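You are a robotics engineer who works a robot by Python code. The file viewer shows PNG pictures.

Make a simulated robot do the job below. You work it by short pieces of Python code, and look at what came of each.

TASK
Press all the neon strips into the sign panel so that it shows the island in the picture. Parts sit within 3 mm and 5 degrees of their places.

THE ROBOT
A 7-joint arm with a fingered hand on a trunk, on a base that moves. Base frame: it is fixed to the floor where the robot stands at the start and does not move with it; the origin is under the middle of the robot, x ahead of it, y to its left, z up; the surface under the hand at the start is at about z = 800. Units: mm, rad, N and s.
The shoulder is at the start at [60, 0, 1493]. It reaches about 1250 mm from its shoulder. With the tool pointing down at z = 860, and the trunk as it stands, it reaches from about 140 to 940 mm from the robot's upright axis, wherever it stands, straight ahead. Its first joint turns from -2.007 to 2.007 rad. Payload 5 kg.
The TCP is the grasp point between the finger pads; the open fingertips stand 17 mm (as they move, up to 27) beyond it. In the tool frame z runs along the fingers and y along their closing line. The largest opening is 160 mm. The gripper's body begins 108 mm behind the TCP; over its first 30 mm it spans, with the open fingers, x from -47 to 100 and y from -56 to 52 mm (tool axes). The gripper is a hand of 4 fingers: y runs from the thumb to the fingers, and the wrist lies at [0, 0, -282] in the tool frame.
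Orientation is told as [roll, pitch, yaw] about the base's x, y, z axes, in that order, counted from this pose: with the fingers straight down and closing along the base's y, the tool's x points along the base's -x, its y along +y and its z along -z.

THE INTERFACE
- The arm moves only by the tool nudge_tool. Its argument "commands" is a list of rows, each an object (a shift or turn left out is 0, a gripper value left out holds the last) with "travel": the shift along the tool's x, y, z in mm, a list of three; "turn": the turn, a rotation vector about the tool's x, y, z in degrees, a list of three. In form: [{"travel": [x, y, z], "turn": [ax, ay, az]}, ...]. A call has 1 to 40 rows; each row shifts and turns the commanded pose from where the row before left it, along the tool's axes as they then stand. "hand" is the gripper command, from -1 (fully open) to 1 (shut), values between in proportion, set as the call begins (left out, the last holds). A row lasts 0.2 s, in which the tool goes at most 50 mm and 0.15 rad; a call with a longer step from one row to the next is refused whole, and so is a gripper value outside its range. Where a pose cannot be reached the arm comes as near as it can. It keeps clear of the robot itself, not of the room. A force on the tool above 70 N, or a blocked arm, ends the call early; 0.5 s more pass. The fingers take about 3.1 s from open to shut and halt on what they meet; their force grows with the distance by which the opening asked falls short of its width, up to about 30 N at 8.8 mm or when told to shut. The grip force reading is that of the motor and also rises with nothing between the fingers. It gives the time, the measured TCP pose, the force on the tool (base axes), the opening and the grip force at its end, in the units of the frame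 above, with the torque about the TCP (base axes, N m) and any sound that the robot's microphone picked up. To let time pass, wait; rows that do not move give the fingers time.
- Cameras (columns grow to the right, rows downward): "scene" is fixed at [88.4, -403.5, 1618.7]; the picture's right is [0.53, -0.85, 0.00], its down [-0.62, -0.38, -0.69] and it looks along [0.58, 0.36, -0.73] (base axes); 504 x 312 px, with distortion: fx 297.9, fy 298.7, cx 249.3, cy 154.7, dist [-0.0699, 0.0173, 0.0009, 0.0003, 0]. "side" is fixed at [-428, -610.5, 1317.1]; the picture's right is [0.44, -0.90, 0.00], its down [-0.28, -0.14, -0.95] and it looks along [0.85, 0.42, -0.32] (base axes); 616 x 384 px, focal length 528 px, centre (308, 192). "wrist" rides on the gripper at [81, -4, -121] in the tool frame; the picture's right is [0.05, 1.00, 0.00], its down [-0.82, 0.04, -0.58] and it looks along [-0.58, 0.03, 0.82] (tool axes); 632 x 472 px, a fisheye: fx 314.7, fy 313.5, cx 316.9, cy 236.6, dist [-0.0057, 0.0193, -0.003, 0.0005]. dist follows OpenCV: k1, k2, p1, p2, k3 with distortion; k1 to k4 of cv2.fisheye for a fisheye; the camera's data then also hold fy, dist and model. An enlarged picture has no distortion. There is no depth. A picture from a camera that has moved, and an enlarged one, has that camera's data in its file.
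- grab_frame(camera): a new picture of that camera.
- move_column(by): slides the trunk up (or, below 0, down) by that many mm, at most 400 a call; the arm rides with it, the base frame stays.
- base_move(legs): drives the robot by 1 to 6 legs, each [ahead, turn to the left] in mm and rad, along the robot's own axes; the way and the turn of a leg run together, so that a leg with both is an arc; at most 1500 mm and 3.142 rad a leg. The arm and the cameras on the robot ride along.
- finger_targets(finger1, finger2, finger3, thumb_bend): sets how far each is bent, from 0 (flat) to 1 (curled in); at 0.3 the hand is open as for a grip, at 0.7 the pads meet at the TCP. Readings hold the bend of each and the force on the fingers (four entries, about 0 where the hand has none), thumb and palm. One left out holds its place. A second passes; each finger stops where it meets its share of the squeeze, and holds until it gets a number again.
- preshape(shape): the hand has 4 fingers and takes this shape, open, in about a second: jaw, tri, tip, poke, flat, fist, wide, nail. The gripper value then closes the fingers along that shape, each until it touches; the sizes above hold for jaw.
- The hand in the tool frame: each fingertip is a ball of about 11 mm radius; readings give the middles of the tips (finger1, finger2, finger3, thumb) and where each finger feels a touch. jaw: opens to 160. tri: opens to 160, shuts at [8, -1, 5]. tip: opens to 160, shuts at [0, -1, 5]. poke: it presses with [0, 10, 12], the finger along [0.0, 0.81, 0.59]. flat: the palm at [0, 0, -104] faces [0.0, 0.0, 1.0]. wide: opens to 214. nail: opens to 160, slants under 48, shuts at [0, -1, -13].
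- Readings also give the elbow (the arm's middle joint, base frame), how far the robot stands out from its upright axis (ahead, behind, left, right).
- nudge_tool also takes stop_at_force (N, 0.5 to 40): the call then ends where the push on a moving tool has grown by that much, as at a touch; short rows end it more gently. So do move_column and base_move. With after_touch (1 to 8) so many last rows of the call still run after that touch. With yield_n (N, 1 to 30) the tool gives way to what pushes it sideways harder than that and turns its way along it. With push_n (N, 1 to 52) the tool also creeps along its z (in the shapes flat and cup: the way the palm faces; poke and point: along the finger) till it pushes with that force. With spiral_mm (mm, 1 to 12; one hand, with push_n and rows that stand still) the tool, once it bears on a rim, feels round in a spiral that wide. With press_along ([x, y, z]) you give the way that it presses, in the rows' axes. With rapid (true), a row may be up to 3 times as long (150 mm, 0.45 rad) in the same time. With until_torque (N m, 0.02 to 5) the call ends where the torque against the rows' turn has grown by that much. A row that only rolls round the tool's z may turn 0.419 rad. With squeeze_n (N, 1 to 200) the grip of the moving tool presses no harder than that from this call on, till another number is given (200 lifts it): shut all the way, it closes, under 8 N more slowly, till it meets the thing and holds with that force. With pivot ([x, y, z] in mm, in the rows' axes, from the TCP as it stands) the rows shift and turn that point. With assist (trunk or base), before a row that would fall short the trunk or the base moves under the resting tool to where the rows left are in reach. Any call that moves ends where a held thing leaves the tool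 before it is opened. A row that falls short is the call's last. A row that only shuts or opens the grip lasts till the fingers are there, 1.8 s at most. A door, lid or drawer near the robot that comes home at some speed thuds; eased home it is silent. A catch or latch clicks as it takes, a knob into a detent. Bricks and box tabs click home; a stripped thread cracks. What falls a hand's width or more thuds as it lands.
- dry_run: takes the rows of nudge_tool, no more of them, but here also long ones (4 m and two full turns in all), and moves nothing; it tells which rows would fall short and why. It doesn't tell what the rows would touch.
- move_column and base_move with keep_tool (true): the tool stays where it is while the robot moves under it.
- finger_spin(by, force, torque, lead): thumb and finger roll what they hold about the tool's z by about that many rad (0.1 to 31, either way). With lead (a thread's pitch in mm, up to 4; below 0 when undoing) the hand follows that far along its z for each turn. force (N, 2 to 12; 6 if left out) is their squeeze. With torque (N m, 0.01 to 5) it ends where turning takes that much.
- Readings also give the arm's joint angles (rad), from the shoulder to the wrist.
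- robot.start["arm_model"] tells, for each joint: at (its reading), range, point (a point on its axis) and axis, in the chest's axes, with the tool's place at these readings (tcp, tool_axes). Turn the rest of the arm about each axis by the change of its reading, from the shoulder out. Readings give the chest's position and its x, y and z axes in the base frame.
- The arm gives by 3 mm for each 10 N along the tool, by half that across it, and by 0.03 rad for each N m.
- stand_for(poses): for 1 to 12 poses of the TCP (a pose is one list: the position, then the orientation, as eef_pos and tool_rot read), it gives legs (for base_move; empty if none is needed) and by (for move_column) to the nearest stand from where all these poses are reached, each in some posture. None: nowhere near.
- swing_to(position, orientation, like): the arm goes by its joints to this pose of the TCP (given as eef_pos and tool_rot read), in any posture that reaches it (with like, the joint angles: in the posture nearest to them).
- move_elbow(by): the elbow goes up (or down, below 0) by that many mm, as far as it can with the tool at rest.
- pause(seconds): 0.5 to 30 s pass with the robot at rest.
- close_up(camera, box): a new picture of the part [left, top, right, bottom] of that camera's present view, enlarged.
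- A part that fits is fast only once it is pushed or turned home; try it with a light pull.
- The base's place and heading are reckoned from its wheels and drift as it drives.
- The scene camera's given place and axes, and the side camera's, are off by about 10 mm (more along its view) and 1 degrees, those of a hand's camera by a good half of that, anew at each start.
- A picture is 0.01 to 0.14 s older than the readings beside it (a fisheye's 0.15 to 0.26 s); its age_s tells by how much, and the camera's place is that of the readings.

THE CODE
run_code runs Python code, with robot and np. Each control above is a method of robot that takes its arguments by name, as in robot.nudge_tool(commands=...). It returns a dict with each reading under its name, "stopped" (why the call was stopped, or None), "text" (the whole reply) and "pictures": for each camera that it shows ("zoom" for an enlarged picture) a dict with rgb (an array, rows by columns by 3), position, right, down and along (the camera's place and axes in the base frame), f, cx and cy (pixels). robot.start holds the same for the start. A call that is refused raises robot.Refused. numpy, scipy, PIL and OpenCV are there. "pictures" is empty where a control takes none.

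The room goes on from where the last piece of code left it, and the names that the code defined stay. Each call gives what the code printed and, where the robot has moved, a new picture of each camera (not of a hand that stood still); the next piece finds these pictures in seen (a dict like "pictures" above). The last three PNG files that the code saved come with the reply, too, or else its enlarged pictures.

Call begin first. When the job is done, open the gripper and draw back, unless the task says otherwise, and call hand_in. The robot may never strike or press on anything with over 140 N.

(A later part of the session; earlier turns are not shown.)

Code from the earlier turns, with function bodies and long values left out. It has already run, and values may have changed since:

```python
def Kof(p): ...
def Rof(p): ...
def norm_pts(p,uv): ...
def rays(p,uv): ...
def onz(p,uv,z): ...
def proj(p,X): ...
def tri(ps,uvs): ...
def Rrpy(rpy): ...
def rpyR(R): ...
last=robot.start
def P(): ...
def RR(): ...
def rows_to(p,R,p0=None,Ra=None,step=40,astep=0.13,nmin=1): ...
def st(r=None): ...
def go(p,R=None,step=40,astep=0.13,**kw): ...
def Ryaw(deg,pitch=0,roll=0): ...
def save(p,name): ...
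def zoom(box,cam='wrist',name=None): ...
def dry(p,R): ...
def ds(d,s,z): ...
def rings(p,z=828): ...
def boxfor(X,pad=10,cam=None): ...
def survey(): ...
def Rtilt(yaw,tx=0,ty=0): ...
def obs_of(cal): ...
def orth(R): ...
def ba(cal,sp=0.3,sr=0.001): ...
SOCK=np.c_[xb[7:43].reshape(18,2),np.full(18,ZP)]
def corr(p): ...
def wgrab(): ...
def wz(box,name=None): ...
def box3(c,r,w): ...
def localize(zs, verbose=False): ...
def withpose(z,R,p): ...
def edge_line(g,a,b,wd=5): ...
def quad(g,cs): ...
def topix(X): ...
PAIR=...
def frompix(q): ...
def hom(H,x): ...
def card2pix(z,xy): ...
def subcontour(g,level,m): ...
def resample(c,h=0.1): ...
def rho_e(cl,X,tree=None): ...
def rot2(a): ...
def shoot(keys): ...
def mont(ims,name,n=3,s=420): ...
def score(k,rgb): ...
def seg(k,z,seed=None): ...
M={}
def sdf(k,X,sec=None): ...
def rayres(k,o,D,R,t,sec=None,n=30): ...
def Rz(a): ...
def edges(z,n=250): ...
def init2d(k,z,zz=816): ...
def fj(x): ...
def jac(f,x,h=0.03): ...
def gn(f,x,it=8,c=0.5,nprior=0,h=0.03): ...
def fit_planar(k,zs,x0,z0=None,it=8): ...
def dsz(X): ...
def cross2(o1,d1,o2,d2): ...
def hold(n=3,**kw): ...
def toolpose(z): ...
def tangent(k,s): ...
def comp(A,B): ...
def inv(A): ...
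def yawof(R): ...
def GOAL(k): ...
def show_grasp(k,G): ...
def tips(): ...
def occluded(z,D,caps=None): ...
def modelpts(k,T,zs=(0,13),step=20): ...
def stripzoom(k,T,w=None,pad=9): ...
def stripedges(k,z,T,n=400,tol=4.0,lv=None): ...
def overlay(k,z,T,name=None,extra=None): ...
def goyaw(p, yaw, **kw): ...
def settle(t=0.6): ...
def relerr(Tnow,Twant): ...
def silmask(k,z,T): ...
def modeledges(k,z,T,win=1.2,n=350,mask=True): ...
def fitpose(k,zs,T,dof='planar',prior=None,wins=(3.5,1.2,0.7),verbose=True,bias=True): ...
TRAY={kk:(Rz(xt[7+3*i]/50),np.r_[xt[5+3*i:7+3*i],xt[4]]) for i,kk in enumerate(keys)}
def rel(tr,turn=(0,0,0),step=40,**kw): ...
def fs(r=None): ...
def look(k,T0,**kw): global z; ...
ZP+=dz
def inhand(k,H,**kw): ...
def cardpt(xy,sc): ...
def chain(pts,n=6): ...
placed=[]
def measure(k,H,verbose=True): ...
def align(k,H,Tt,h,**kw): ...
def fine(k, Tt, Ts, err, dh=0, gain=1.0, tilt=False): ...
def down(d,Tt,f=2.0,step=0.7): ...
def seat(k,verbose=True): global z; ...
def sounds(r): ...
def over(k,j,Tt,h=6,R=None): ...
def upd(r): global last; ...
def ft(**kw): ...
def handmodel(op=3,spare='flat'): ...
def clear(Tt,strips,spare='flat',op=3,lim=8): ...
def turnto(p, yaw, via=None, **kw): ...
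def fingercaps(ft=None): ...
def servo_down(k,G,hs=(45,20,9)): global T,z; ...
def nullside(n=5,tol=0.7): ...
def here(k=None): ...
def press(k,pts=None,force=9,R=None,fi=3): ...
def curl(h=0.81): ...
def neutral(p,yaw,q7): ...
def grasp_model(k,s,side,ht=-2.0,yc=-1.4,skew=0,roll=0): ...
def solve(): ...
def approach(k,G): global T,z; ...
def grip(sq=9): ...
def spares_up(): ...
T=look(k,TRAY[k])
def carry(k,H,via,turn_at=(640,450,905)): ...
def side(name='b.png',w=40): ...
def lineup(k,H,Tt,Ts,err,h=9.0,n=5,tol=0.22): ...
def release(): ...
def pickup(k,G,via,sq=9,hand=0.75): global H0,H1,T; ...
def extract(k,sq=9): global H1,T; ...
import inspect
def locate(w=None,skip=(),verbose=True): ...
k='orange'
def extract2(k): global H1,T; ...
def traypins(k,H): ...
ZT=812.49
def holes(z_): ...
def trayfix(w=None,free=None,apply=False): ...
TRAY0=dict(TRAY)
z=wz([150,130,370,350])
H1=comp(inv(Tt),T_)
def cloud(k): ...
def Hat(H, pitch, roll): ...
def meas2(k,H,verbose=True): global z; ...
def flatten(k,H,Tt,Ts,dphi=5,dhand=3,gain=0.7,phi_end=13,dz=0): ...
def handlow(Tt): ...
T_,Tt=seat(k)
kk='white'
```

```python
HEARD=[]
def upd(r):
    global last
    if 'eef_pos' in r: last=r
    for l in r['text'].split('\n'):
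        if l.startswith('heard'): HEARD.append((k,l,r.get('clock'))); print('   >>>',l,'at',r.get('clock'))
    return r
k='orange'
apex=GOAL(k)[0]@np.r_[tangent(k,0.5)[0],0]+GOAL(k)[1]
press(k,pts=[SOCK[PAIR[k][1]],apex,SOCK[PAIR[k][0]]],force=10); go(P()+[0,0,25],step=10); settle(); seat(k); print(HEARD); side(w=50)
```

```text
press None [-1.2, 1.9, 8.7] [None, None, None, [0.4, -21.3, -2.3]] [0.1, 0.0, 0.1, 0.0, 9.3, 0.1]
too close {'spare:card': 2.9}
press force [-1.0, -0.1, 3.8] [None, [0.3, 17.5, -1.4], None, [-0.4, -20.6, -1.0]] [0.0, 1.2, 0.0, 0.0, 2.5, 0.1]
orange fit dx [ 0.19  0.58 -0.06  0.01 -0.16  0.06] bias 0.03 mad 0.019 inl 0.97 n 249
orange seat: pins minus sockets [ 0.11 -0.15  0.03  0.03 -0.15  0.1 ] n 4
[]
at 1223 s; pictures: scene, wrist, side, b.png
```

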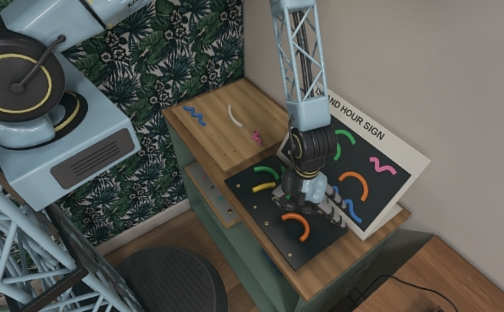

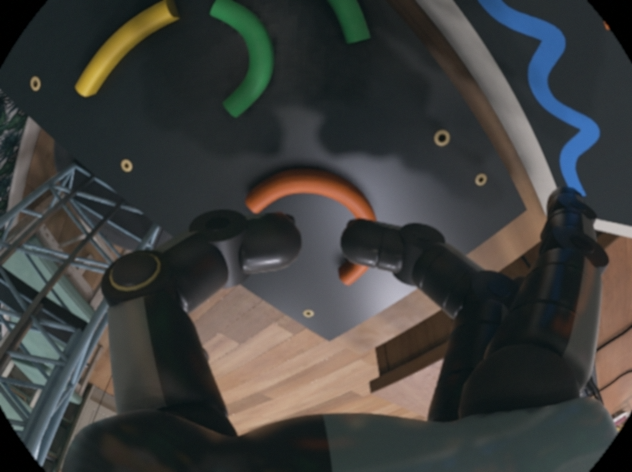

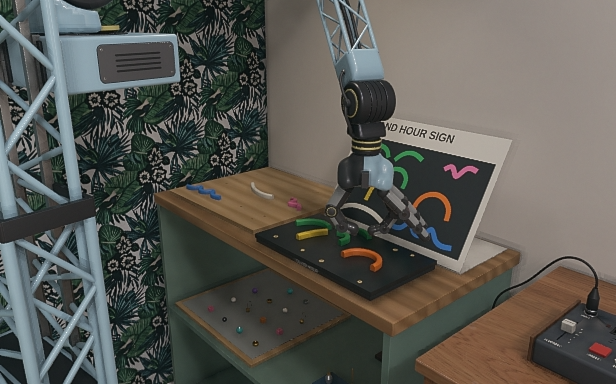

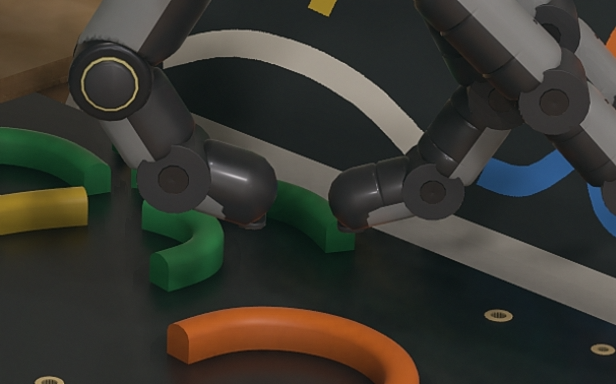

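```python
def softgrip(sq=9,steps=(0.87,0.93,0.975)):
    for h in steps:
        hold(3,hand=h,squeeze_n=sq); settle(0.8)
    fs()
def pulltest(k,G,f=2.0):
    Rg,pg=comp(GOAL(k),G); go(np.r_[pg[:2],ZP+35],Rg,step=12,astep=0.06,stop_at_force=5); settle()
    for h in (14,3.0):
        T_,Tt=seat(k,verbose=False); e,a=relerr(Tt,(Rg,pg+[0,0,h])); rel(e,a,step=3,stop_at_force=3); settle()
    fs(); softgrip(7); spares_up(); nullside(2,0.8); F0=last['mean force'][2]; z0=P()[2]
    for i in range(6):
        rel([0,0,-0.9],step=0.45); settle(0.6); print('  up %.1f Fz %.1f'%(P()[2]-z0,last['mean force'][2]),last['finger forces'])
        if last['mean force'][2]<-f: break
    seat(k,verbose=False)
    r=hold(2,hand=0.76,yield_n=6); settle(1.0); rel([0,0,-6],step=2); rel([0,0,-22],step=6); settle(); seat(k,verbose=False)
pulltest('orange',grasp_model('orange',0.7,1,skew=0)); print(HEARD); side(w=50)
```

```text
orange seat: pins minus sockets [-0.21 -0.06 -0.54  0.22 -0.05 -0.54] n 4
orange seat: pins minus sockets [-0.12 -0.09 -0.38  0.04 -0.08 -0.15] n 4
pos [539.3, -306.5, 826.5] F [0.26, 0.09, 0.1] T [-0.01, 0.04, -0.01] gap 17.1 ff 0.0 [0.0, 0.0, 0.0, 0.0, 0.1, 0.1] bend [0.02, 0.71, 0.01, 0.56] touch None
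pos [540.0, -305.7, 826.6] F [-0.96, 1.54, 2.96] T [-0.19, -0.18, 0.07] gap 6.2 ff 7.0 [3.7, 2.6, 0.6, 0.0, 8.1, 0.0] bend [0.15, 0.74, 0.26, 0.59] touch [[26.9, 105.0, 3.5], [5.1, 4.1, -4.4], [-23.1, 89.5, 4.4], [2.1, -8.8, -3.4]]
pos [539.9, -305.6, 826.4] F [-1.12, 1.32, 2.81] T [-0.02, 0.01, -0.02] gap 123.7 ff 5.8 [0.0, 4.5, 0.1, 0.0, 6.2, 0.1] bend [0.06, 0.74, 0.02, 0.59] touch [None, [5.2, 3.1, -3.9], None, [2.6, -7.9, -4.4]]
[[30.4, 117.9, -7.8], [0.4, 11.9, -13.6], [-29.8, 122.8, -13.0], [-0.5, -16.2, -13.8]]
pos [539.9, -305.6, 826.4] F [-1.11, 1.42, 2.85] T [0.02, 0.0, 0.01] gap 123.7 ff 5.2 [0.0, 4.5, 0.0, 0.1, 6.2, 0.0] bend [0.06, 0.74, 0.02, 0.59] touch [None, [4.7, 3.6, -4.7], None, [3.9, -7.5, -4.1]]
pos [539.7, -305.3, 826.3] F [0.27, -0.37, 2.71] T [0.0, -0.04, 0.0] gap 124.0 ff 4.9 [0.1, 5.3, 0.0, 0.0, 5.0, 0.1] bend [0.06, 0.74, 0.02, 0.59] touch [None, [4.3, 3.3, -4.6], None, [3.1, -8.2, -4.2]]
  up 0.2 Fz 0.9 [0.1, 4.3, 0.0, 0.0, 4.6, 0.0]
  up 2.1 Fz -1.6 [0.1, 3.0, 0.0, 0.0, 4.2, 0.1]
  up 2.4 Fz -1.1 [0.1, 4.4, 0.0, 0.0, 3.1, 0.0]
  up 2.6 Fz -2.5 [0.1, 3.4, 0.0, 0.0, 3.6, 0.1]
orange seat: pins minus sockets [-0.1  -0.06 -0.31 -0.02 -0.06 -0.19] n 4
orange seat: pins minus sockets [-0.17 -0.05 -0.5   0.26 -0.05 -0.35] n 4
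[]
at 1252 s; pictures: scene, wrist, side, b.png
```

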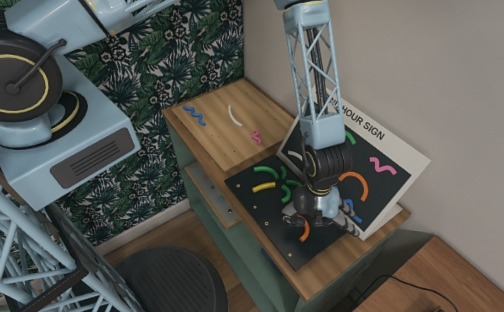

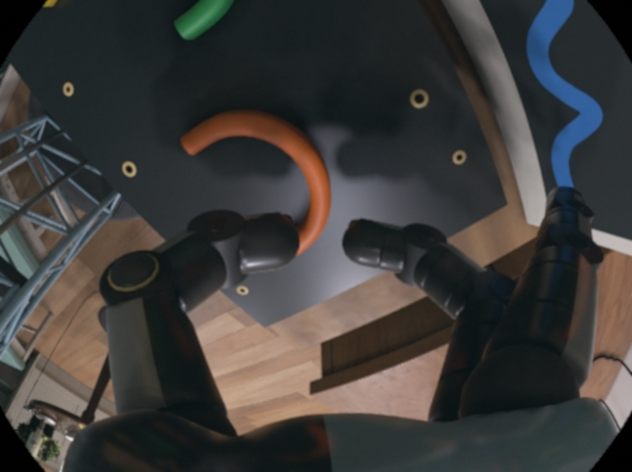

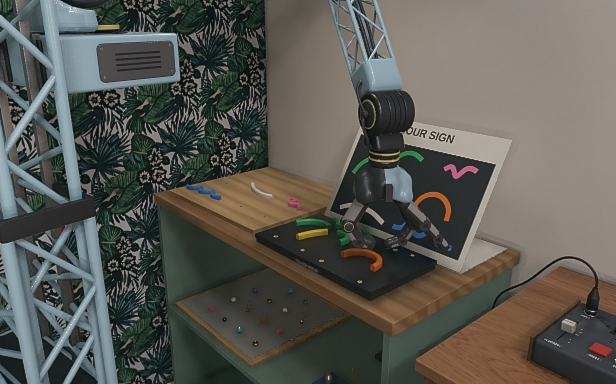

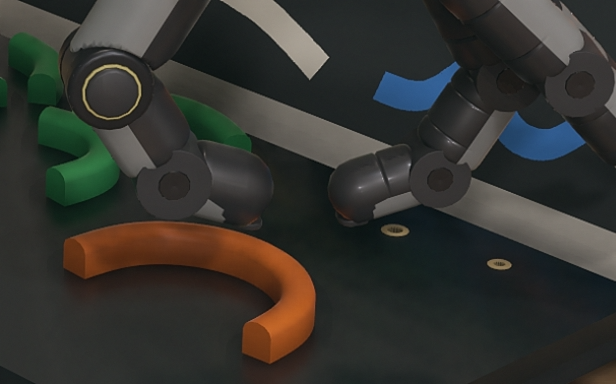

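```python
k='white'; G=grasp_model(k,0.555,-1,skew=-5); print('com',modelpts(k,inv(G),step=5).mean(0))
go(P()+[0,0,30],step=10)
e,a=pickup(k,G,via=22); overlay(k,z,T,'a.png'); side()
```

```text
com [-6.98  5.44 -8.5 ]
tray {} panel {'thumb:yellow': -3.5} yaws -133.7498909624774 57.142212565650524
[-0.7, 0.948, -0.483, 2.117, 1.25, 0.414, -0.281]
t 1261.8 pos [729.3, 174.2, 1019.5] rpy [   0.11    0.   -133.56] F [0.4, -0.2, 0.3] T [-0.04, 0.0, -0.01] gap 18.5 ff 0.1 stop None
[-0.386, 0.709, -0.093, 2.206, 0.253, 0.236, 0.602] [[ 457.63  402.57 1737.9 ]]
white fit dx [ 0.    0.   -0.1  -1.87 -1.85  0.27] bias -0.02 mad 0.079 inl 0.89 n 320
err [-3.87 -0.94 69.29] [ 0.04 -0.1   0.2 ]
white fit dx [ 0.   -0.    0.07 -2.08 -1.37 -0.51] bias 0.01 mad 0.066 inl 0.90 n 335
err [ 0.89 -0.65 34.85] [-0.   -0.12  0.11]
white fit dx [ 0.   -0.    0.03 -2.22 -1.63  0.07] bias 0.03 mad 0.075 inl 0.83 n 350
err [-0.72 -0.45 17.43] [-0.05 -0.08  0.08]
white fit dx [ 0.   -0.    0.02 -0.4  -1.71  0.25] bias -0.01 mad 0.094 inl 0.81 n 350
err [0.09 0.35 7.22] [-0.06 -0.09 -0.41]
STOP stopped in row 9: the force on the tool changed by as much as was asked; the commanded pose now lies on the row's line, as far along as the tool got
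pos [847.6, 180.5, 810.7] F [-0.28, 0.06, 0.8] T [0.0, 0.01, 0.0] gap 20.0 ff 0.0 [0.0, 0.1, 0.0, 0.0, 0.3, 0.0] bend [0.02, 0.71, 0.01, 0.55] touch [None, None, None, [0.0, -23.3, -1.5]]
white fit dx [ 0.    0.    0.1  -1.04 -1.43 -0.08] bias -0.03 mad 0.107 inl 0.77 n 350
err [-0.34 -0.49  0.41] [-0.   -0.12  0.1 ]
at 1276 s; pictures: scene, wrist, side, a.png, b.png
```

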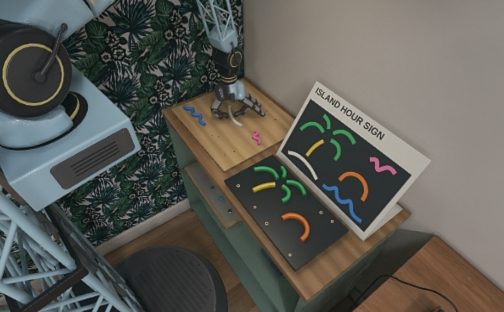

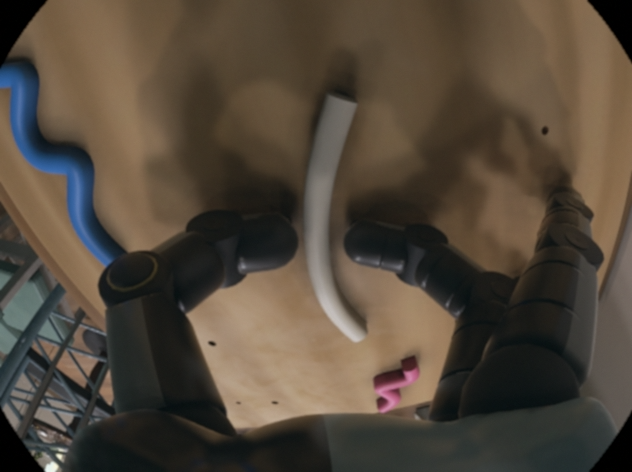

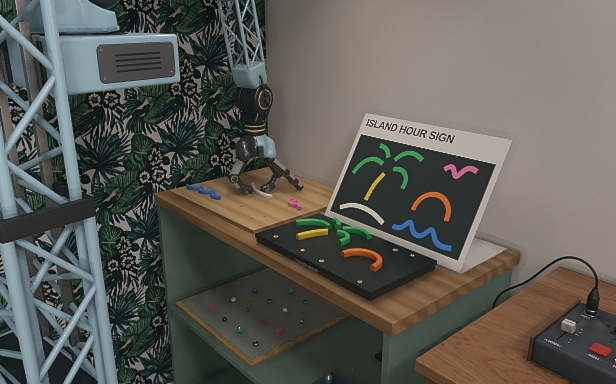

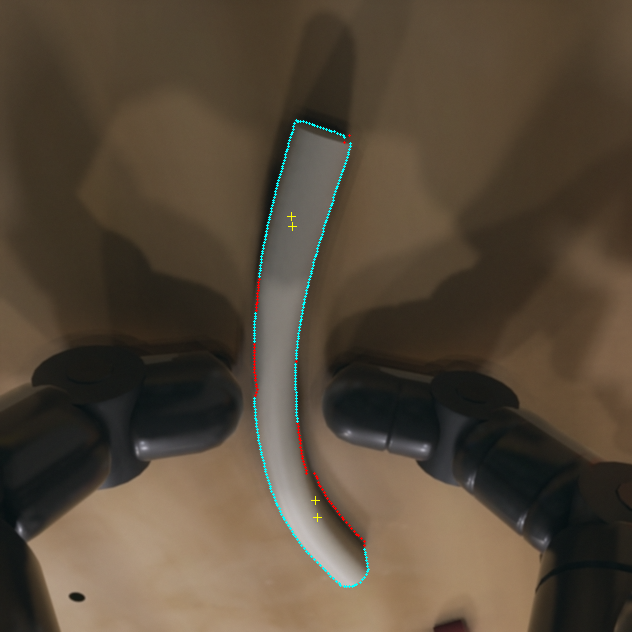

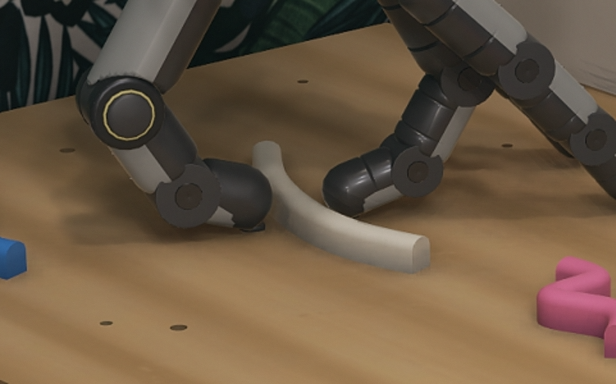

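```python
def extract3(k):
    global H1,T
    spares_up(); nullside(3,0.7); T=look(k,TRAY[k]); H1=comp(inv(toolpose(z)),T); print('H0',H1[1]); TRAY[k]=T; ok=True
    for i in range(5):
        rel([0,0,-3],step=1); settle(0.5); fs(); nullside(1,0.6)
        if i>0:
            H1=inhand(k,H1); Ts,dv=traypins(k,H1)
            if np.degrees(np.arccos(Ts[0][2,2]))>8 or last['mean force'][2]<-1.8: ok=False; break
    if ok and dv[:,2].min()>1: go(P()+[0,0,22],step=5,stop_at_force=3); settle(); fs(); H1=inhand(k,H1)
    overlay(k,z,comp(toolpose(z),H1),'a.png'); side(); return ok
softgrip(9); print(extract3(k))
```

```text
pos [846.8, 181.7, 813.4] F [-1.41, 1.48, 6.85] T [-0.47, -0.49, 0.03] gap 6.1 ff 5.0 [2.6, 2.8, 3.1, 0.0, 4.2, 0.0] bend [0.13, 0.74, 0.12, 0.59] touch [[29.8, 111.4, 2.5], [-0.8, 4.2, -7.3], [-29.9, 112.4, 2.9], [2.8, -8.4, -5.9]]
pos [847.4, 182.1, 813.6] F [-1.41, 1.23, 5.22] T [-0.04, -0.05, 0.05] gap 128.9 ff 5.4 [0.1, 4.8, 0.6, 0.0, 5.8, 0.0] bend [0.03, 0.74, 0.06, 0.59] touch [None, [-3.3, 4.4, -7.5], [-29.8, 118.0, 0.9], [3.7, -8.5, -6.2]]
[[30.7, 124.3, -13.4], [-0.1, 11.7, -12.5], [-30.1, 117.3, -8.9], [-0.5, -16.9, -14.6]]
pos [847.4, 182.1, 813.6] F [-1.2, 1.11, 5.18] T [-0.13, -0.03, 0.01] gap 128.9 ff 6.0 [0.1, 4.8, 0.7, 0.1, 5.8, 0.0] bend [0.03, 0.74, 0.06, 0.59] touch [None, [-2.9, 3.4, -7.3], [-30.0, 117.7, 1.9], [4.0, -8.0, -5.8]]
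pos [847.3, 182.3, 813.5] F [-0.38, -0.91, 5.48] T [-0.06, -0.05, 0.02] gap 128.8 ff 5.4 [0.1, 5.6, 0.6, 0.0, 4.4, 0.0] bend [0.03, 0.74, 0.06, 0.59] touch [None, [-3.2, 5.0, -6.4], [-29.6, 118.3, 1.0], [2.5, -6.8, -7.3]]
pos [846.9, 182.5, 813.8] F [1.59, -0.63, 3.51] T [-0.09, -0.02, 0.01] gap 128.3 ff 4.6 [0.0, 5.6, 0.6, 0.1, 3.1, 0.1] bend [0.03, 0.74, 0.06, 0.59] touch [None, [-3.5, 5.4, -6.8], [-30.0, 117.4, 1.0], [2.7, -6.7, -6.7]]
white fit dx [ 0.   -0.    0.1  -2.22 -1.04 -0.72] bias 0.04 mad 0.053 inl 0.84 n 291
H0 [-6.95  8.72  0.57]
pos [845.8, 181.9, 813.6] F [-0.64, 0.64, 1.31] T [-0.04, -0.04, 0.0] gap 128.0 ff 3.1 [0.1, 3.0, 0.3, 0.0, 3.6, 0.1] bend [0.03, 0.73, 0.06, 0.87] touch [None, [-1.1, 4.8, -6.6], None, [4.6, -5.8, -5.7]]
pos [845.8, 182.0, 813.6] F [-0.75, -0.06, 0.73] T [-0.03, 0.03, 0.04] gap 127.9 ff 3.7 [0.0, 3.0, 0.2, 0.0, 3.3, 0.0] bend [0.03, 0.73, 0.06, 0.87] touch [None, [-1.1, 5.3, -7.4], None, [5.2, -7.3, -4.9]]
pos [846.1, 182.4, 815.6] F [1.3, 0.97, -0.48] T [-0.04, 0.02, 0.01] gap 127.8 ff 2.5 [0.0, 2.9, 0.1, 0.0, 2.3, 0.1] bend [0.03, 0.73, 0.07, 0.87] touch [None, [-4.1, 4.7, -4.6], None, [7.0, -6.9, -3.3]]
pos [844.8, 183.0, 815.8] F [0.2, 0.05, 0.14] T [0.0, 0.0, 0.02] gap 127.8 ff 2.1 [0.1, 2.8, 0.1, 0.0, 2.4, 0.1] bend [0.03, 0.73, 0.07, 0.87] touch [None, [-3.0, 4.9, -4.0], None, [8.0, -7.1, -3.3]]
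white fit dx [ 0.49 -2.15 -0.63  0.32  0.02 -1.9 ] bias 0.07 mad 0.070 inl 0.86 n 291
in hand [-6.72  8.94  2.46] change [-1.23  1.84  0.63] tilt [-1.71 -1.11]
roots [ 0.46 -0.    2.26  1.27 -0.61  4.88] tips [ 0.69  0.06 -4.44  1.5  -0.55 -1.82] tilt [-1.97 -0.48]
pos [846.2, 183.5, 819.2] F [-0.21, -0.21, -0.34] T [0.02, 0.04, 0.04] gap 128.0 ff 2.7 [0.0, 2.4, 0.0, 0.0, 2.4, 0.0] bend [0.03, 0.73, 0.07, 0.87] touch [None, [-3.9, 4.4, -3.6], None, [8.2, -7.2, -2.6]]
white fit dx [ 1.95  0.87 -0.07 -0.15 -0.02 -1.62] bias 0.13 mad 0.076 inl 0.85 n 287
in hand [-6.84  8.85  4.08] change [1.97 0.81 0.07] tilt [-2.52  0.86]
roots [-0.45  0.26  1.81  0.62 -0.61  6.29] tips [-0.31  0.53 -4.88  0.75 -0.33 -0.4 ] tilt [-1.18 -2.37]
pos [846.8, 182.9, 822.4] F [0.15, -0.43, -0.26] T [0.0, 0.03, 0.0] gap 127.6 ff 2.2 [0.0, 2.6, 0.0, 0.0, 1.9, 0.0] bend [0.03, 0.73, 0.05, 0.87] touch [None, [-4.4, 5.1, -2.4], None, [8.3, -7.2, -3.5]]
white fit dx [ 1.18 -2.45 -1.2   0.38  0.27  0.17] bias 0.07 mad 0.062 inl 0.84 n 280
in hand [-6.38  8.94  3.91] change [-0.96  2.55  1.2 ] tilt [-5.07 -0.18]
roots [-0.88  0.67  3.28  1.53 -1.52 11.9 ] tips [-0.45  1.08 -3.4   1.96 -1.1   5.22] tilt [-3.66 -3.54]
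pos [846.9, 181.6, 824.7] F [-0.31, -1.4, -0.38] T [-0.02, -0.01, 0.05] gap 127.5 ff 2.0 [0.0, 2.5, 0.0, 0.0, 1.8, 0.0] bend [0.03, 0.73, 0.06, 0.87] touch [None, [-4.0, 5.8, -2.4], None, [8.4, -6.4, -2.4]]
pos [847.0, 181.6, 824.7] F [-0.38, -1.28, -0.76] T [-0.03, -0.02, 0.02] gap 127.5 ff 1.6 [0.0, 2.4, 0.1, 0.0, 1.7, 0.1] bend [0.03, 0.73, 0.06, 0.87] touch [None, [-4.3, 6.6, -2.4], None, [7.9, -5.2, -3.3]]
white fit dx [ 0.08 -3.46 -1.11  0.16 -0.26 -0.14] bias 0.05 mad 0.074 inl 0.84 n 277
in hand [-6.46  9.23  4.05] change [-2.46  2.44  1.11] tilt [-7.46 -2.75]
roots [-0.39  0.26  3.52  2.85 -3.08 16.  ] tips [ 0.46  0.67 -3.11  3.71 -2.66  9.37] tilt [-7.32 -3.55]
False
at 1299 s; pictures: scene, wrist, side, a.png, b.png
```

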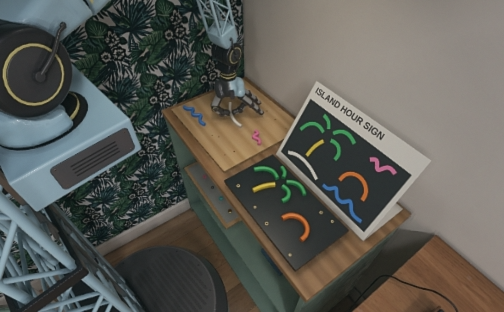

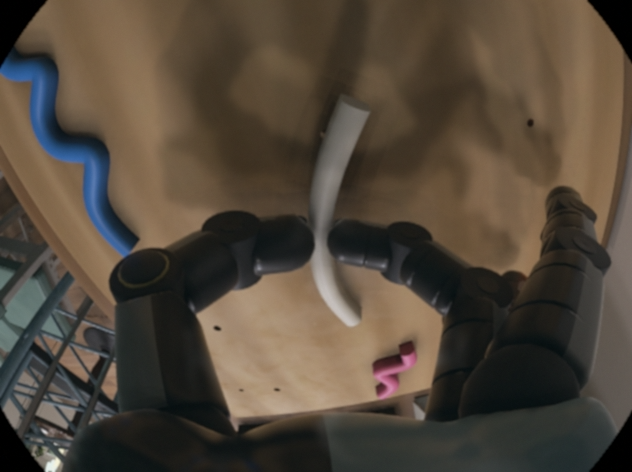

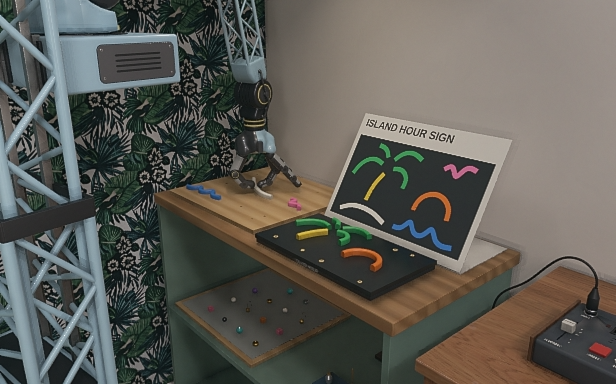

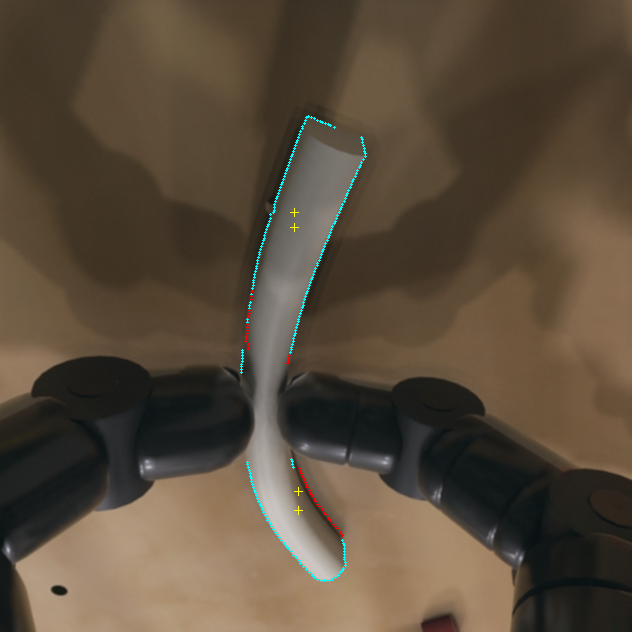

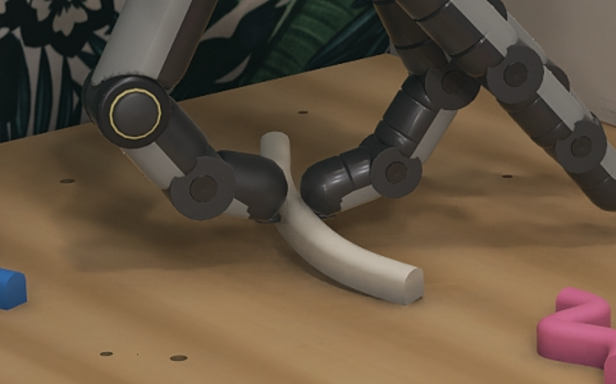

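```python
def putback(k,H,far=0,n=6,dz=2.5):
    for i in range(n):
        H=inhand(k,H); Ts,dv=traypins(k,H); Tt=toolpose(z)
        if dv[:,2].max()<-3.5: break
        ref=np.c_[M[k]['pins'],[0,0]]@TRAY[k][0].T+TRAY[k][1]; tp=ref+dv
        da=(np.arctan2(*(ref[1]-ref[0])[[1,0]])-np.arctan2(*(tp[1]-tp[0])[[1,0]])+np.pi)%(2*np.pi)-np.pi
        lat=abs(da)*np.linalg.norm(ref[1]-ref[0]); hz=dv[1-far,2]; step=dz if (hz>5.5 or lat<0.7 or hz<-0.8) else 0.0
        if 0<hz<5.5 and step: step=2.0
        Rw=Rz(da*0.8 if hz>-0.8 else 0); c=ref[far]; want=(Rw@Tt[0],Rw@(Tt[1]-c)+c-[0,0,step]); e,a=relerr(Tt,want); print('   lat %.1f step %.1f'%(lat,step))
        rel(e,a,step=1.5); settle(0.6); fs()
    return H
H1=putback(k,H1,far=0,n=7); overlay(k,z,comp(toolpose(z),H1),'a.png'); side()
```

```text
white fit dx [-0.56 -0.52 -0.11 -0.06 -0.23 -0.51] bias 0.12 mad 0.078 inl 0.84 n 279
in hand [-6.67  9.34  4.56] change [-0.76 -0.05  0.11] tilt [-7.41 -3.52]
roots [-0.48  0.03  3.13  2.81 -3.3  15.38] tips [ 0.44  0.38 -3.5   3.73 -2.95  8.75] tilt [-7.84 -2.98]
   lat 4.6 step 2.5
pos [844.7, 181.7, 823.5] F [0.74, 0.22, -0.02] T [0.01, -0.02, 0.03] gap 127.5 ff 2.0 [0.0, 2.7, 0.0, 0.0, 2.4, 0.0] bend [0.03, 0.73, 0.06, 0.87] touch [None, [-4.3, 5.3, -3.5], None, [8.3, -7.3, -3.2]]
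white fit dx [-0.82  1.73 -0.08 -0.4  -0.23 -0.61] bias 0.17 mad 0.075 inl 0.85 n 278
in hand [-7.11  9.19  5.17] change [ 0.76 -1.76  0.08] tilt [-5.66 -2.77]
roots [-0.08 -0.69  2.01  0.73 -1.81 11.37] tips [ 0.62 -0.4  -4.65  1.43 -1.52  4.71] tilt [-5.93 -2.47]
   lat 1.3 step 0.0
pos [844.2, 182.1, 823.1] F [1.42, 1.25, -0.07] T [-0.03, 0.02, 0.04] gap 127.5 ff 2.9 [0.0, 2.7, 0.0, 0.1, 2.4, 0.0] bend [0.03, 0.73, 0.06, 0.87] touch [None, [-4.1, 5.2, -2.9], None, [8.0, -6.5, -3.7]]
white fit dx [-0.05 -0.32 -0.3   0.15  0.24  0.48] bias 0.12 mad 0.074 inl 0.86 n 276
in hand [-6.83  9.16  4.69] change [-0.28  0.17  0.3 ] tilt [-5.81 -3.08]
roots [-0.55 -0.62  2.98 -0.11 -1.47 12.29] tips [ 0.17 -0.36 -3.67  0.62 -1.2   5.63] tilt [-6.19 -2.27]
   lat 0.8 step 2.5
pos [843.5, 182.7, 819.9] F [0.32, -0.11, 0.29] T [0.0, -0.02, 0.02] gap 127.5 ff 1.7 [0.1, 2.8, 0.1, 0.0, 2.2, 0.1] bend [0.03, 0.73, 0.06, 0.87] touch [None, [-5.3, 4.4, -3.4], None, [7.8, -7.1, -3.1]]
white fit dx [-1.28  2.29  0.31 -0.36 -0.36 -0.58] bias 0.18 mad 0.063 inl 0.85 n 285
in hand [-7.33  9.11  5.27] change [ 0.92 -2.46 -0.31] tilt [-3.38 -2.13]
roots [-1.77 -0.1   0.8  -2.5   0.23  5.96] tips [-1.33  0.02 -5.88 -2.05  0.35 -0.73] tilt [-3.82 -1.04]
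   lat 0.8 step 0.0
pos [843.7, 182.8, 819.7] F [0.91, -0.21, 0.47] T [-0.01, 0.0, 0.08] gap 127.5 ff 3.0 [0.0, 3.1, 0.0, 0.0, 2.2, 0.1] bend [0.03, 0.73, 0.06, 0.87] touch [None, [-5.2, 5.0, -1.6], None, [8.0, -6.8, -2.9]]
white fit dx [-0.11  0.06  0.29  0.05 -0.03 -0.01] bias 0.19 mad 0.064 inl 0.85 n 282
in hand [-7.32  9.16  5.28] change [-0.03 -0.12 -0.29] tilt [-3.27 -2.15]
roots [-1.49 -1.28  0.71 -1.79 -1.22  5.64] tips [-1.05 -1.17 -5.97 -1.35 -1.11 -1.05] tilt [-3.73 -0.92]
   lat 0.3 step 2.5
pos [843.5, 184.1, 817.0] F [1.53, -0.54, -0.27] T [-0.03, 0.02, 0.02] gap 127.5 ff 2.7 [0.0, 3.5, 0.1, 0.1, 2.1, 0.0] bend [0.03, 0.73, 0.06, 0.87] touch [None, [-6.3, 6.2, -1.8], None, [7.1, -7.1, -3.5]]
white fit dx [-2.05 -1.81 -0.07  0.63  0.31  2.14] bias 0.03 mad 0.057 inl 0.86 n 285
in hand [-6.68  9.45  3.13] change [-2.71 -0.38  0.07] tilt [-2.89 -4.85]
roots [-0.27  0.15  2.56 -0.75  0.38  6.46] tips [ 0.38  0.02 -4.11 -0.09  0.26 -0.21] tilt [-5.61  1.09]
   lat 0.5 step 2.5
pos [844.0, 183.8, 817.2] F [1.92, -0.74, 2.08] T [0.01, 0.0, 0.04] gap 127.3 ff 2.9 [0.0, 4.3, 0.0, 0.1, 2.0, 0.1] bend [0.03, 0.73, 0.06, 0.87] touch [None, [-4.1, 6.3, -3.1], None, [8.3, -6.2, -2.5]]
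white fit dx [-0.43  2.5  -0.13 -0.28 -0.33 -0.49] bias 0.09 mad 0.067 inl 0.86 n 285
in hand [-7.12  9.45  3.62] change [ 1.62 -1.96  0.13] tilt [-0.93 -3.24]
roots [-0.61  0.43  0.57 -0.65  0.45  1.58] tips [-0.24  0.27 -6.12 -0.28  0.28 -5.1 ] tilt [-3.12  1.43]
at 1307 s; pictures: scene, wrist, side, a.png, b.png
```

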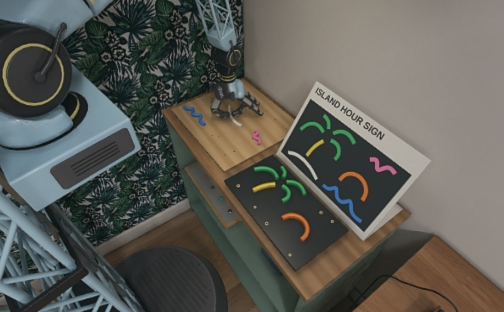

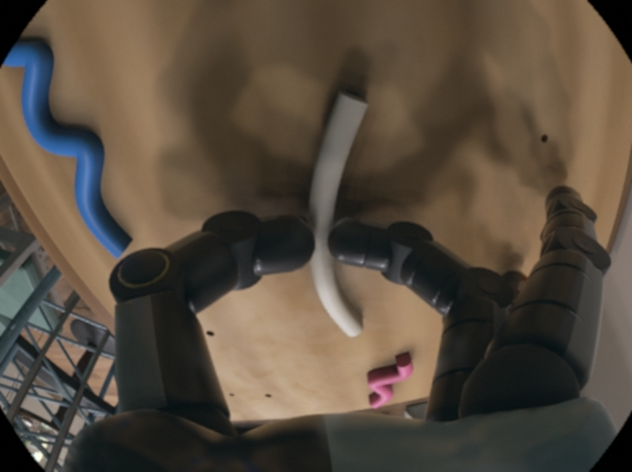

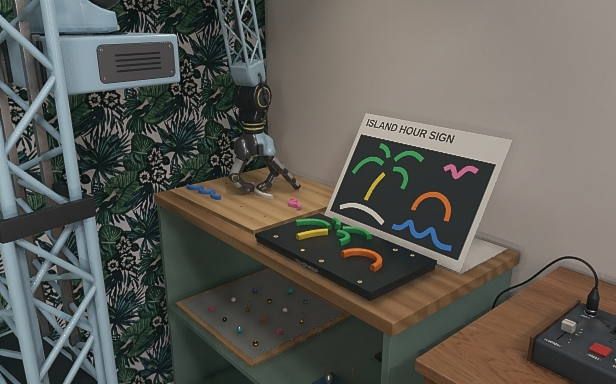

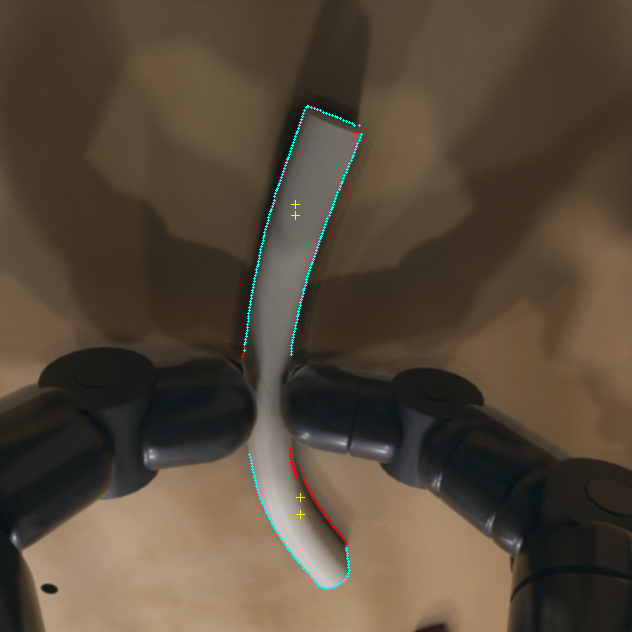

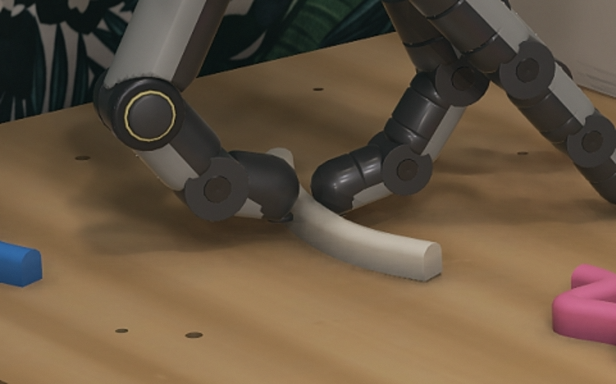

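```python
release(); T=look(k,TRAY[k],dof='full',prior=[3,3,3,5,5,3]); print(T[1],TRAY0[k][1],np.degrees(T[0][:2,2]))
for s in (0.5,0.52,0.54,0.555,0.57):
    for roll in (0,-6):
        G_=grasp_model(k,s,-1,ht=3.0,roll=roll); Tg=comp(GOAL(k),G_)
        print(s,roll,modelpts(k,inv(G_),step=5).mean(0).round(1),'y up',Tg[0][2,1].round(2),[clear((Tg[0],Tg[1]+[0,0,h]),{a:GOAL(a) for a in placed},op=op,lim=10) for h,op in((0,0),(3,0),(3,4))])
side()
```

```text
pos [844.1, 183.2, 814.7] F [0.06, -0.23, 0.24] T [0.01, 0.0, 0.01] gap 19.4 ff 0.1 [0.0, 0.1, 0.0, 0.1, 0.0, 0.1] bend [0.01, 0.71, 0.03, 0.56] touch None
white fit dx [ 0.27 -0.73  0.03 -0.44 -0.38  0.85] bias -0.03 mad 0.057 inl 0.89 n 342
[847.2  172.19 812.63] [848.62 168.36 812.49] [-0.73 -0.27]
0.5 0 [-0.   4.6 -3.5] y up 0.0 [{'thumb:yellow': -7.5}, {'thumb:yellow': -4.7}, {'thumb:yellow': -5.0}]
0.5 -6 [-0.   5.2 -2.8] y up 0.1 [{'thumb:yellow': -9.5}, {'thumb:yellow': -6.6}, {'thumb:yellow': -7.1}]
0.52 0 [-2.8  4.6 -3.5] y up 0.0 [{'thumb:yellow': -6.1}, {'thumb:yellow': -3.6}, {'thumb:yellow': -3.8}]
0.52 -6 [-2.8  5.2 -2.8] y up 0.1 [{'thumb:yellow': -7.8}, {'thumb:yellow': -5.4}, {'thumb:yellow': -5.8}]
0.54 0 [-5.6  4.7 -3.5] y up 0.0 [{'thumb:yellow': -4.1}, {'thumb:yellow': -1.9}, {'thumb:yellow': -2.0}]
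0.54 -6 [-5.6  5.3 -2.8] y up 0.1 [{'thumb:yellow': -5.5}, {'thumb:yellow': -3.4}, {'thumb:yellow': -3.7}]
0.555 0 [-7.6  4.8 -3.5] y up 0.0 [{'thumb:yellow': -2.4}, {'thumb:yellow': -0.3}, {'thumb:yellow': -0.4}]
0.555 -6 [-7.6  5.4 -2.8] y up 0.1 [{'thumb:yellow': -3.6}, {'thumb:yellow': -1.7}, {'thumb:yellow': -2.0}]
0.57 0 [-9.7  4.9 -3.5] y up 0.0 [{'thumb:yellow': -0.4}, {'thumb:yellow': 1.4}, {'thumb:yellow': 1.4}]
0.57 -6 [-9.7  5.6 -2.8] y up 0.1 [{'thumb:yellow': -1.4}, {'thumb:yellow': 0.2}, {'thumb:yellow': 0.0}]
at 1312 s; pictures: scene, wrist, side, b.png
```

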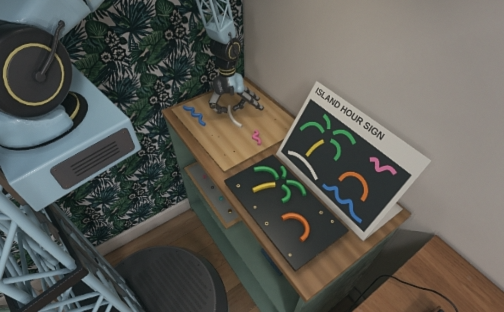

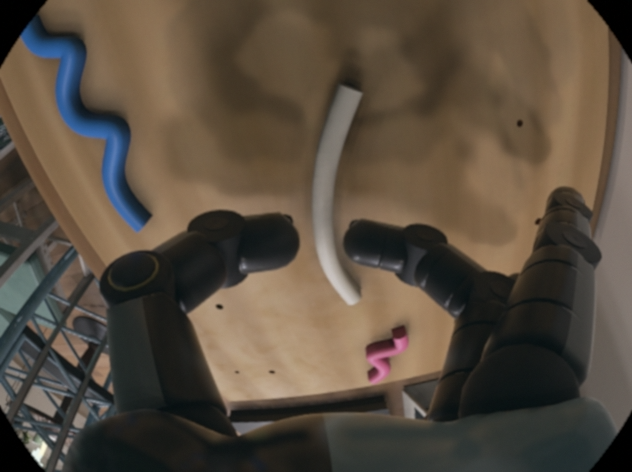

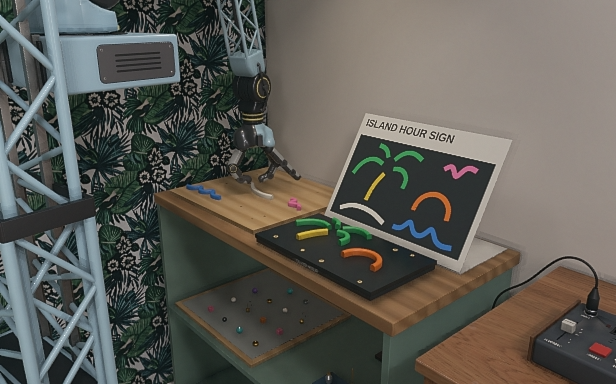

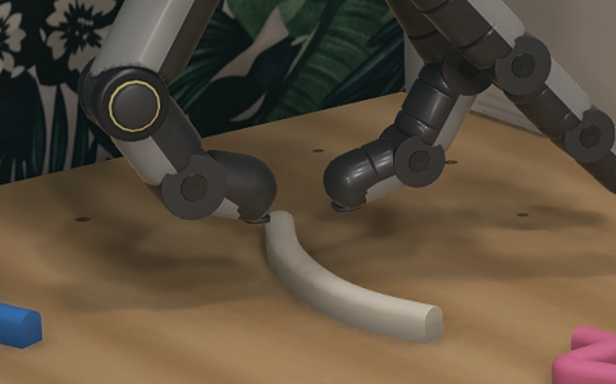

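```python
TRAY[k]=(Rz(np.arctan2(T[0][1,0],T[0][0,0])),np.r_[T[1][:2],ZT])
def clear2(Tt,names,op=0,poses=None,parts=('thumb','finger','spare')):
    o={}
    for nm,A_ in handmodel(op,'flat').items():
        if nm not in parts: continue
        X=A_[:,:3]@Tt[0].T+Tt[1]
        for kk in names:
            T_=poses[kk] if poses else GOAL(kk); Y=cloud(kk)[:-2]@T_[0].T+T_[1]; d=(np.linalg.norm(X[:,None]-Y[None],axis=2).min(1)-A_[:,3]).min()
            if d<10: o[nm+':'+kk]=round(float(d),1)
    return o
for s in (0.5,0.52,0.54,0.555):
    for roll,sk in ((0,0),(-6,0),(-6,-4)):
        G_=grasp_model(k,s,-1,ht=3.0,roll=roll,skew=sk); Tg=comp(GOAL(k),G_)
        print(s,roll,sk,[clear2((Tg[0],Tg[1]+[0,0,h]),placed,op=op) for h,op in((0,0),(3,0),(3,4))])
Tg=comp(GOAL(k),grasp_model(k,0.54,-1,ht=3.0)); Ti=comp(inv(Tg),GOAL('yellow')); print((M['yellow']['cl'][[0,len(M['yellow']['cl'])//2,-1]]@Ti[0][:2,:2].T+Ti[1][:2]))
```

```text
0.5 0 0 [{'thumb:yellow': -6.7}, {'thumb:yellow': -4.2}, {'thumb:yellow': -4.7}]
0.5 -6 0 [{'thumb:yellow': -8.5}, {'thumb:yellow': -6.2}, {'thumb:yellow': -6.7}]
0.5 -6 -4 [{'thumb:yellow': -8.4}, {'thumb:yellow': -5.5}, {'thumb:yellow': -5.9}]
0.52 0 0 [{'thumb:yellow': -5.8}, {'thumb:yellow': -3.1}, {'thumb:yellow': -3.4}]
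0.52 -6 0 [{'thumb:yellow': -7.8}, {'thumb:yellow': -5.1}, {'thumb:yellow': -5.5}]
0.52 -6 -4 [{'thumb:yellow': -7.0}, {'thumb:yellow': -4.6}, {'thumb:yellow': -4.9}]
0.54 0 0 [{'thumb:yellow': -4.0}, {'thumb:yellow': -1.7}, {'thumb:yellow': -2.0}]
0.54 -6 0 [{'thumb:yellow': -5.5}, {'thumb:yellow': -3.4}, {'thumb:yellow': -3.8}]
0.54 -6 -4 [{'thumb:yellow': -4.4}, {'thumb:yellow': -2.6}, {'thumb:yellow': -2.7}]
0.555 0 0 [{'thumb:yellow': -2.3}, {'thumb:yellow': -0.3}, {'thumb:yellow': -0.5}]
0.555 -6 0 [{'thumb:yellow': -3.4}, {'thumb:yellow': -1.8}, {'thumb:yellow': -2.0}]
0.555 -6 -4 [{'thumb:yellow': -2.3}, {'thumb:yellow': -0.8}, {'thumb:yellow': -0.8}]
[[ -9.71 -20.09]
 [ -6.35 -58.3 ]
 [  6.89 -94.24]]
at 1312 s; pictures: none, as the robot has not moved
```

```python
G=grasp_model(k,0.565,-1,roll=-6,ht=-1.0); hold(1,hand=0.75,squeeze_n=200)
T=look(k,TRAY[k]); e,a=relerr(toolpose(z),comp(T,G)); print(e,a); go(P()+[0,0,12],step=6)
e,a=approach(k,G)
hold(3,hand=0.87,squeeze_n=8); settle(0.8); fs()
hold(6,hand=1.0,squeeze_n=8); settle(1.0); fs(); print(last['fingertips'])
nullside(2,0.8); T=look(k,TRAY[k]); H1=comp(inv(toolpose(z)),T); print('H0',H1[1]); overlay(k,z,T,'a.png'); side()
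```

```text
white fit dx [ 0.   -0.   -0.13 -0.05 -0.16 -0.71] bias 0.00 mad 0.072 inl 0.88 n 344
[ 1.5   2.83 31.77] [-5.85  0.06 -1.37]
white fit dx [ 0.   -0.   -0.03 -0.42 -0.42 -0.65] bias -0.04 mad 0.072 inl 0.92 n 331
err [ 1.39  2.44 43.17] [-5.83  0.11 -1.38]
white fit dx [ 0.   -0.   -0.24 -0.86 -0.02 -0.4 ] bias -0.09 mad 0.112 inl 0.91 n 350
err [ 0.52 -2.93 34.85] [-0.47  0.04 -0.54]
white fit dx [ 0.   -0.   -0.11 -0.88 -0.43 -0.84] bias -0.08 mad 0.090 inl 0.78 n 350
err [-0.64 -0.91 16.5 ] [ 0.24 -0.3  -0.09]
white fit dx [ 0.   -0.   -0.11  0.28  0.2  -0.21] bias -0.09 mad 0.078 inl 0.73 n 350
err [0.71 0.16 6.29] [0.09 0.22 0.47]
STOP stopped in row 7: the force on the tool changed by as much as was asked; the commanded pose now lies on the row's line, as far along as the tool got
pos [845.5, 183.9, 813.3] F [-0.64, -0.2, 1.75] T [0.02, 0.04, 0.02] gap 20.1 ff 0.0 [0.1, 0.1, 0.0, 0.0, 1.9, 0.0] bend [0.01, 0.71, 0.03, 0.56] touch [None, None, None, [0.0, -23.7, -2.2]]
white fit dx [ 0.   -0.   -0.12  0.13 -0.25 -0.54] bias -0.08 mad 0.089 inl 0.70 n 350
err [-0.52 -0.29  1.53] [ 0.07  0.26 -0.02]
pos [845.6, 183.9, 812.9] F [-0.19, -0.01, 1.55] T [-0.01, -0.04, -0.02] gap 9.0 ff 0.3 [0.1, 0.3, 0.1, 0.0, 0.6, 0.0] bend [0.06, 0.73, 0.04, 0.58] touch [None, None, None, [0.4, -7.2, -9.2]]
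pos [845.6, 183.9, 813.0] F [-0.56, 0.19, 0.99] T [0.03, 0.0, -0.02] gap 7.4 ff 4.6 [0.0, 2.7, 0.1, 0.0, 3.5, 0.0] bend [0.16, 0.74, 0.16, 0.59] touch [None, [0.1, 5.1, -8.2], None, [1.6, -5.8, -9.3]]
[[29.7, 108.1, -3.0], [-0.7, 12.1, -12.9], [-30.3, 108.2, -3.0], [1.5, -15.6, -14.2]]
white fit dx [ 0.   -0.   -0.11  0.17 -0.27 -0.51] bias -0.06 mad 0.055 inl 0.80 n 283
H0 [-9.17  7.46  1.24]
at 1327 s; pictures: scene, wrist, side, a.png, b.png
```

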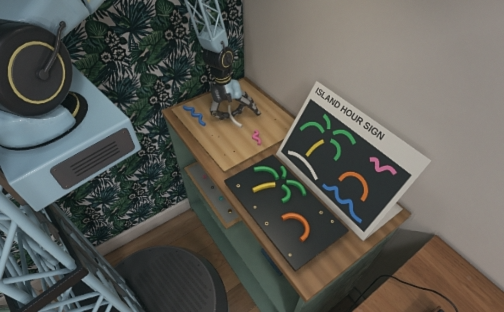

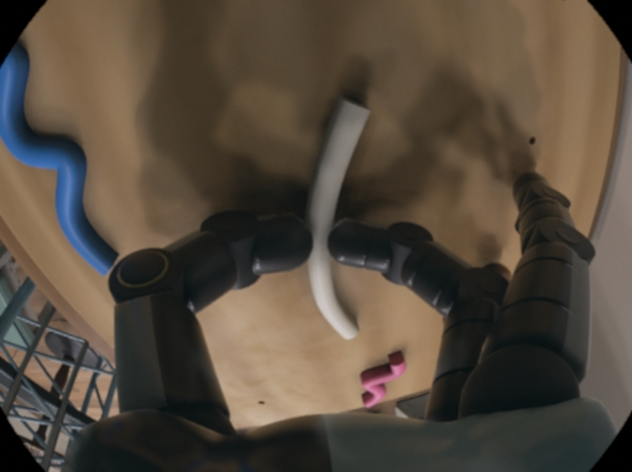

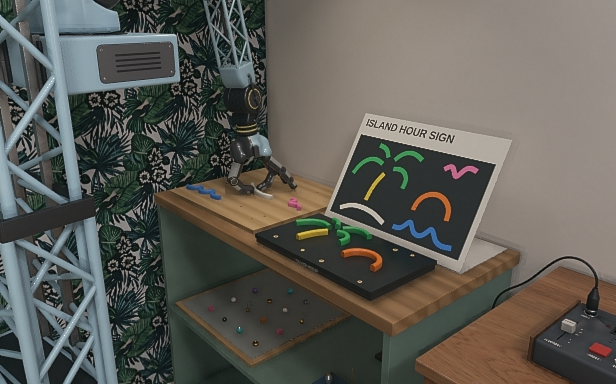

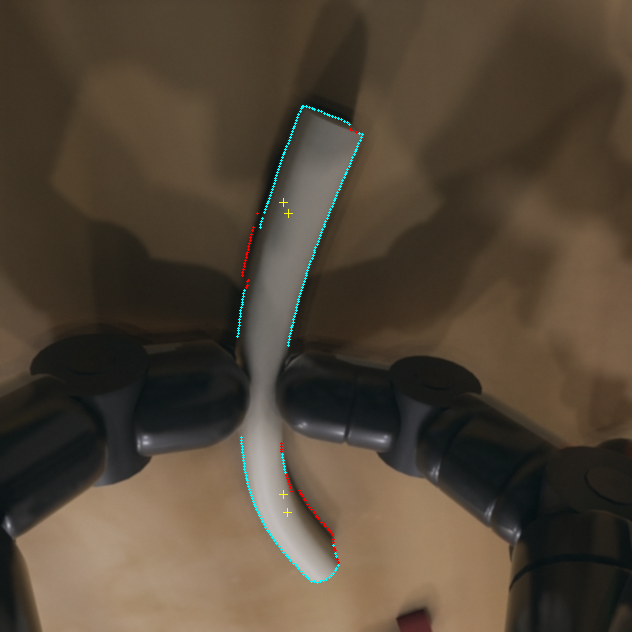

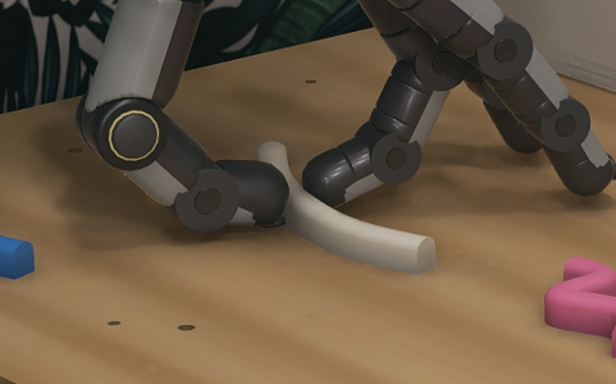

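```python
hold(3,hand=0.8,squeeze_n=200); settle(0.8); fs()
go(P()+[0,0,2.2],step=1.1); settle(0.6); T=look(k,TRAY[k]); Hc=comp(inv(toolpose(z)),T); print('base in tool',comp(inv(toolpose(z)),T)[0]@np.r_[tangent(k,0.565)[0],0]+Hc[1])
hold(6,hand=1.0,squeeze_n=9); settle(1.0); fs(); print(last['fingertips'])
T=look(k,TRAY[k]); H1=comp(inv(toolpose(z)),T); print('base in tool',H1[0]@np.r_[tangent(k,0.565)[0],0]+H1[1]); side(w=25)
```

```text
pos [845.7, 183.8, 812.8] F [-0.05, -0.23, 0.25] T [0.01, 0.04, 0.01] gap 14.0 ff 0.2 [0.0, 0.0, 0.1, 0.1, 0.5, 0.0] bend [0.16, 0.72, 0.16, 0.56] touch [None, None, None, [0.2, -21.5, -1.9]]
white fit dx [ 0.   -0.   -0.06  0.09  0.28  0.24] bias -0.05 mad 0.092 inl 0.70 n 328
base in tool [-0.16 -1.7   2.24]
pos [847.4, 183.4, 816.0] F [0.31, -0.1, 1.68] T [0.0, 0.04, 0.0] gap 4.7 ff 4.8 [0.0, 3.9, 0.0, 0.1, 3.5, 0.0] bend [0.09, 0.74, 0.14, 0.59] touch [None, [-0.3, 4.1, -6.6], None, [2.4, -6.5, -4.5]]
[[30.1, 114.5, -6.6], [0.3, 11.5, -11.5], [-29.5, 110.9, -3.7], [-0.4, -15.8, -13.9]]
white fit dx [-0.   -0.   -0.04  0.03  0.3   0.23] bias -0.03 mad 0.054 inl 0.80 n 284
base in tool [-0.2  -1.83  2.74]
at 1334 s; pictures: scene, wrist, side, b.png
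```

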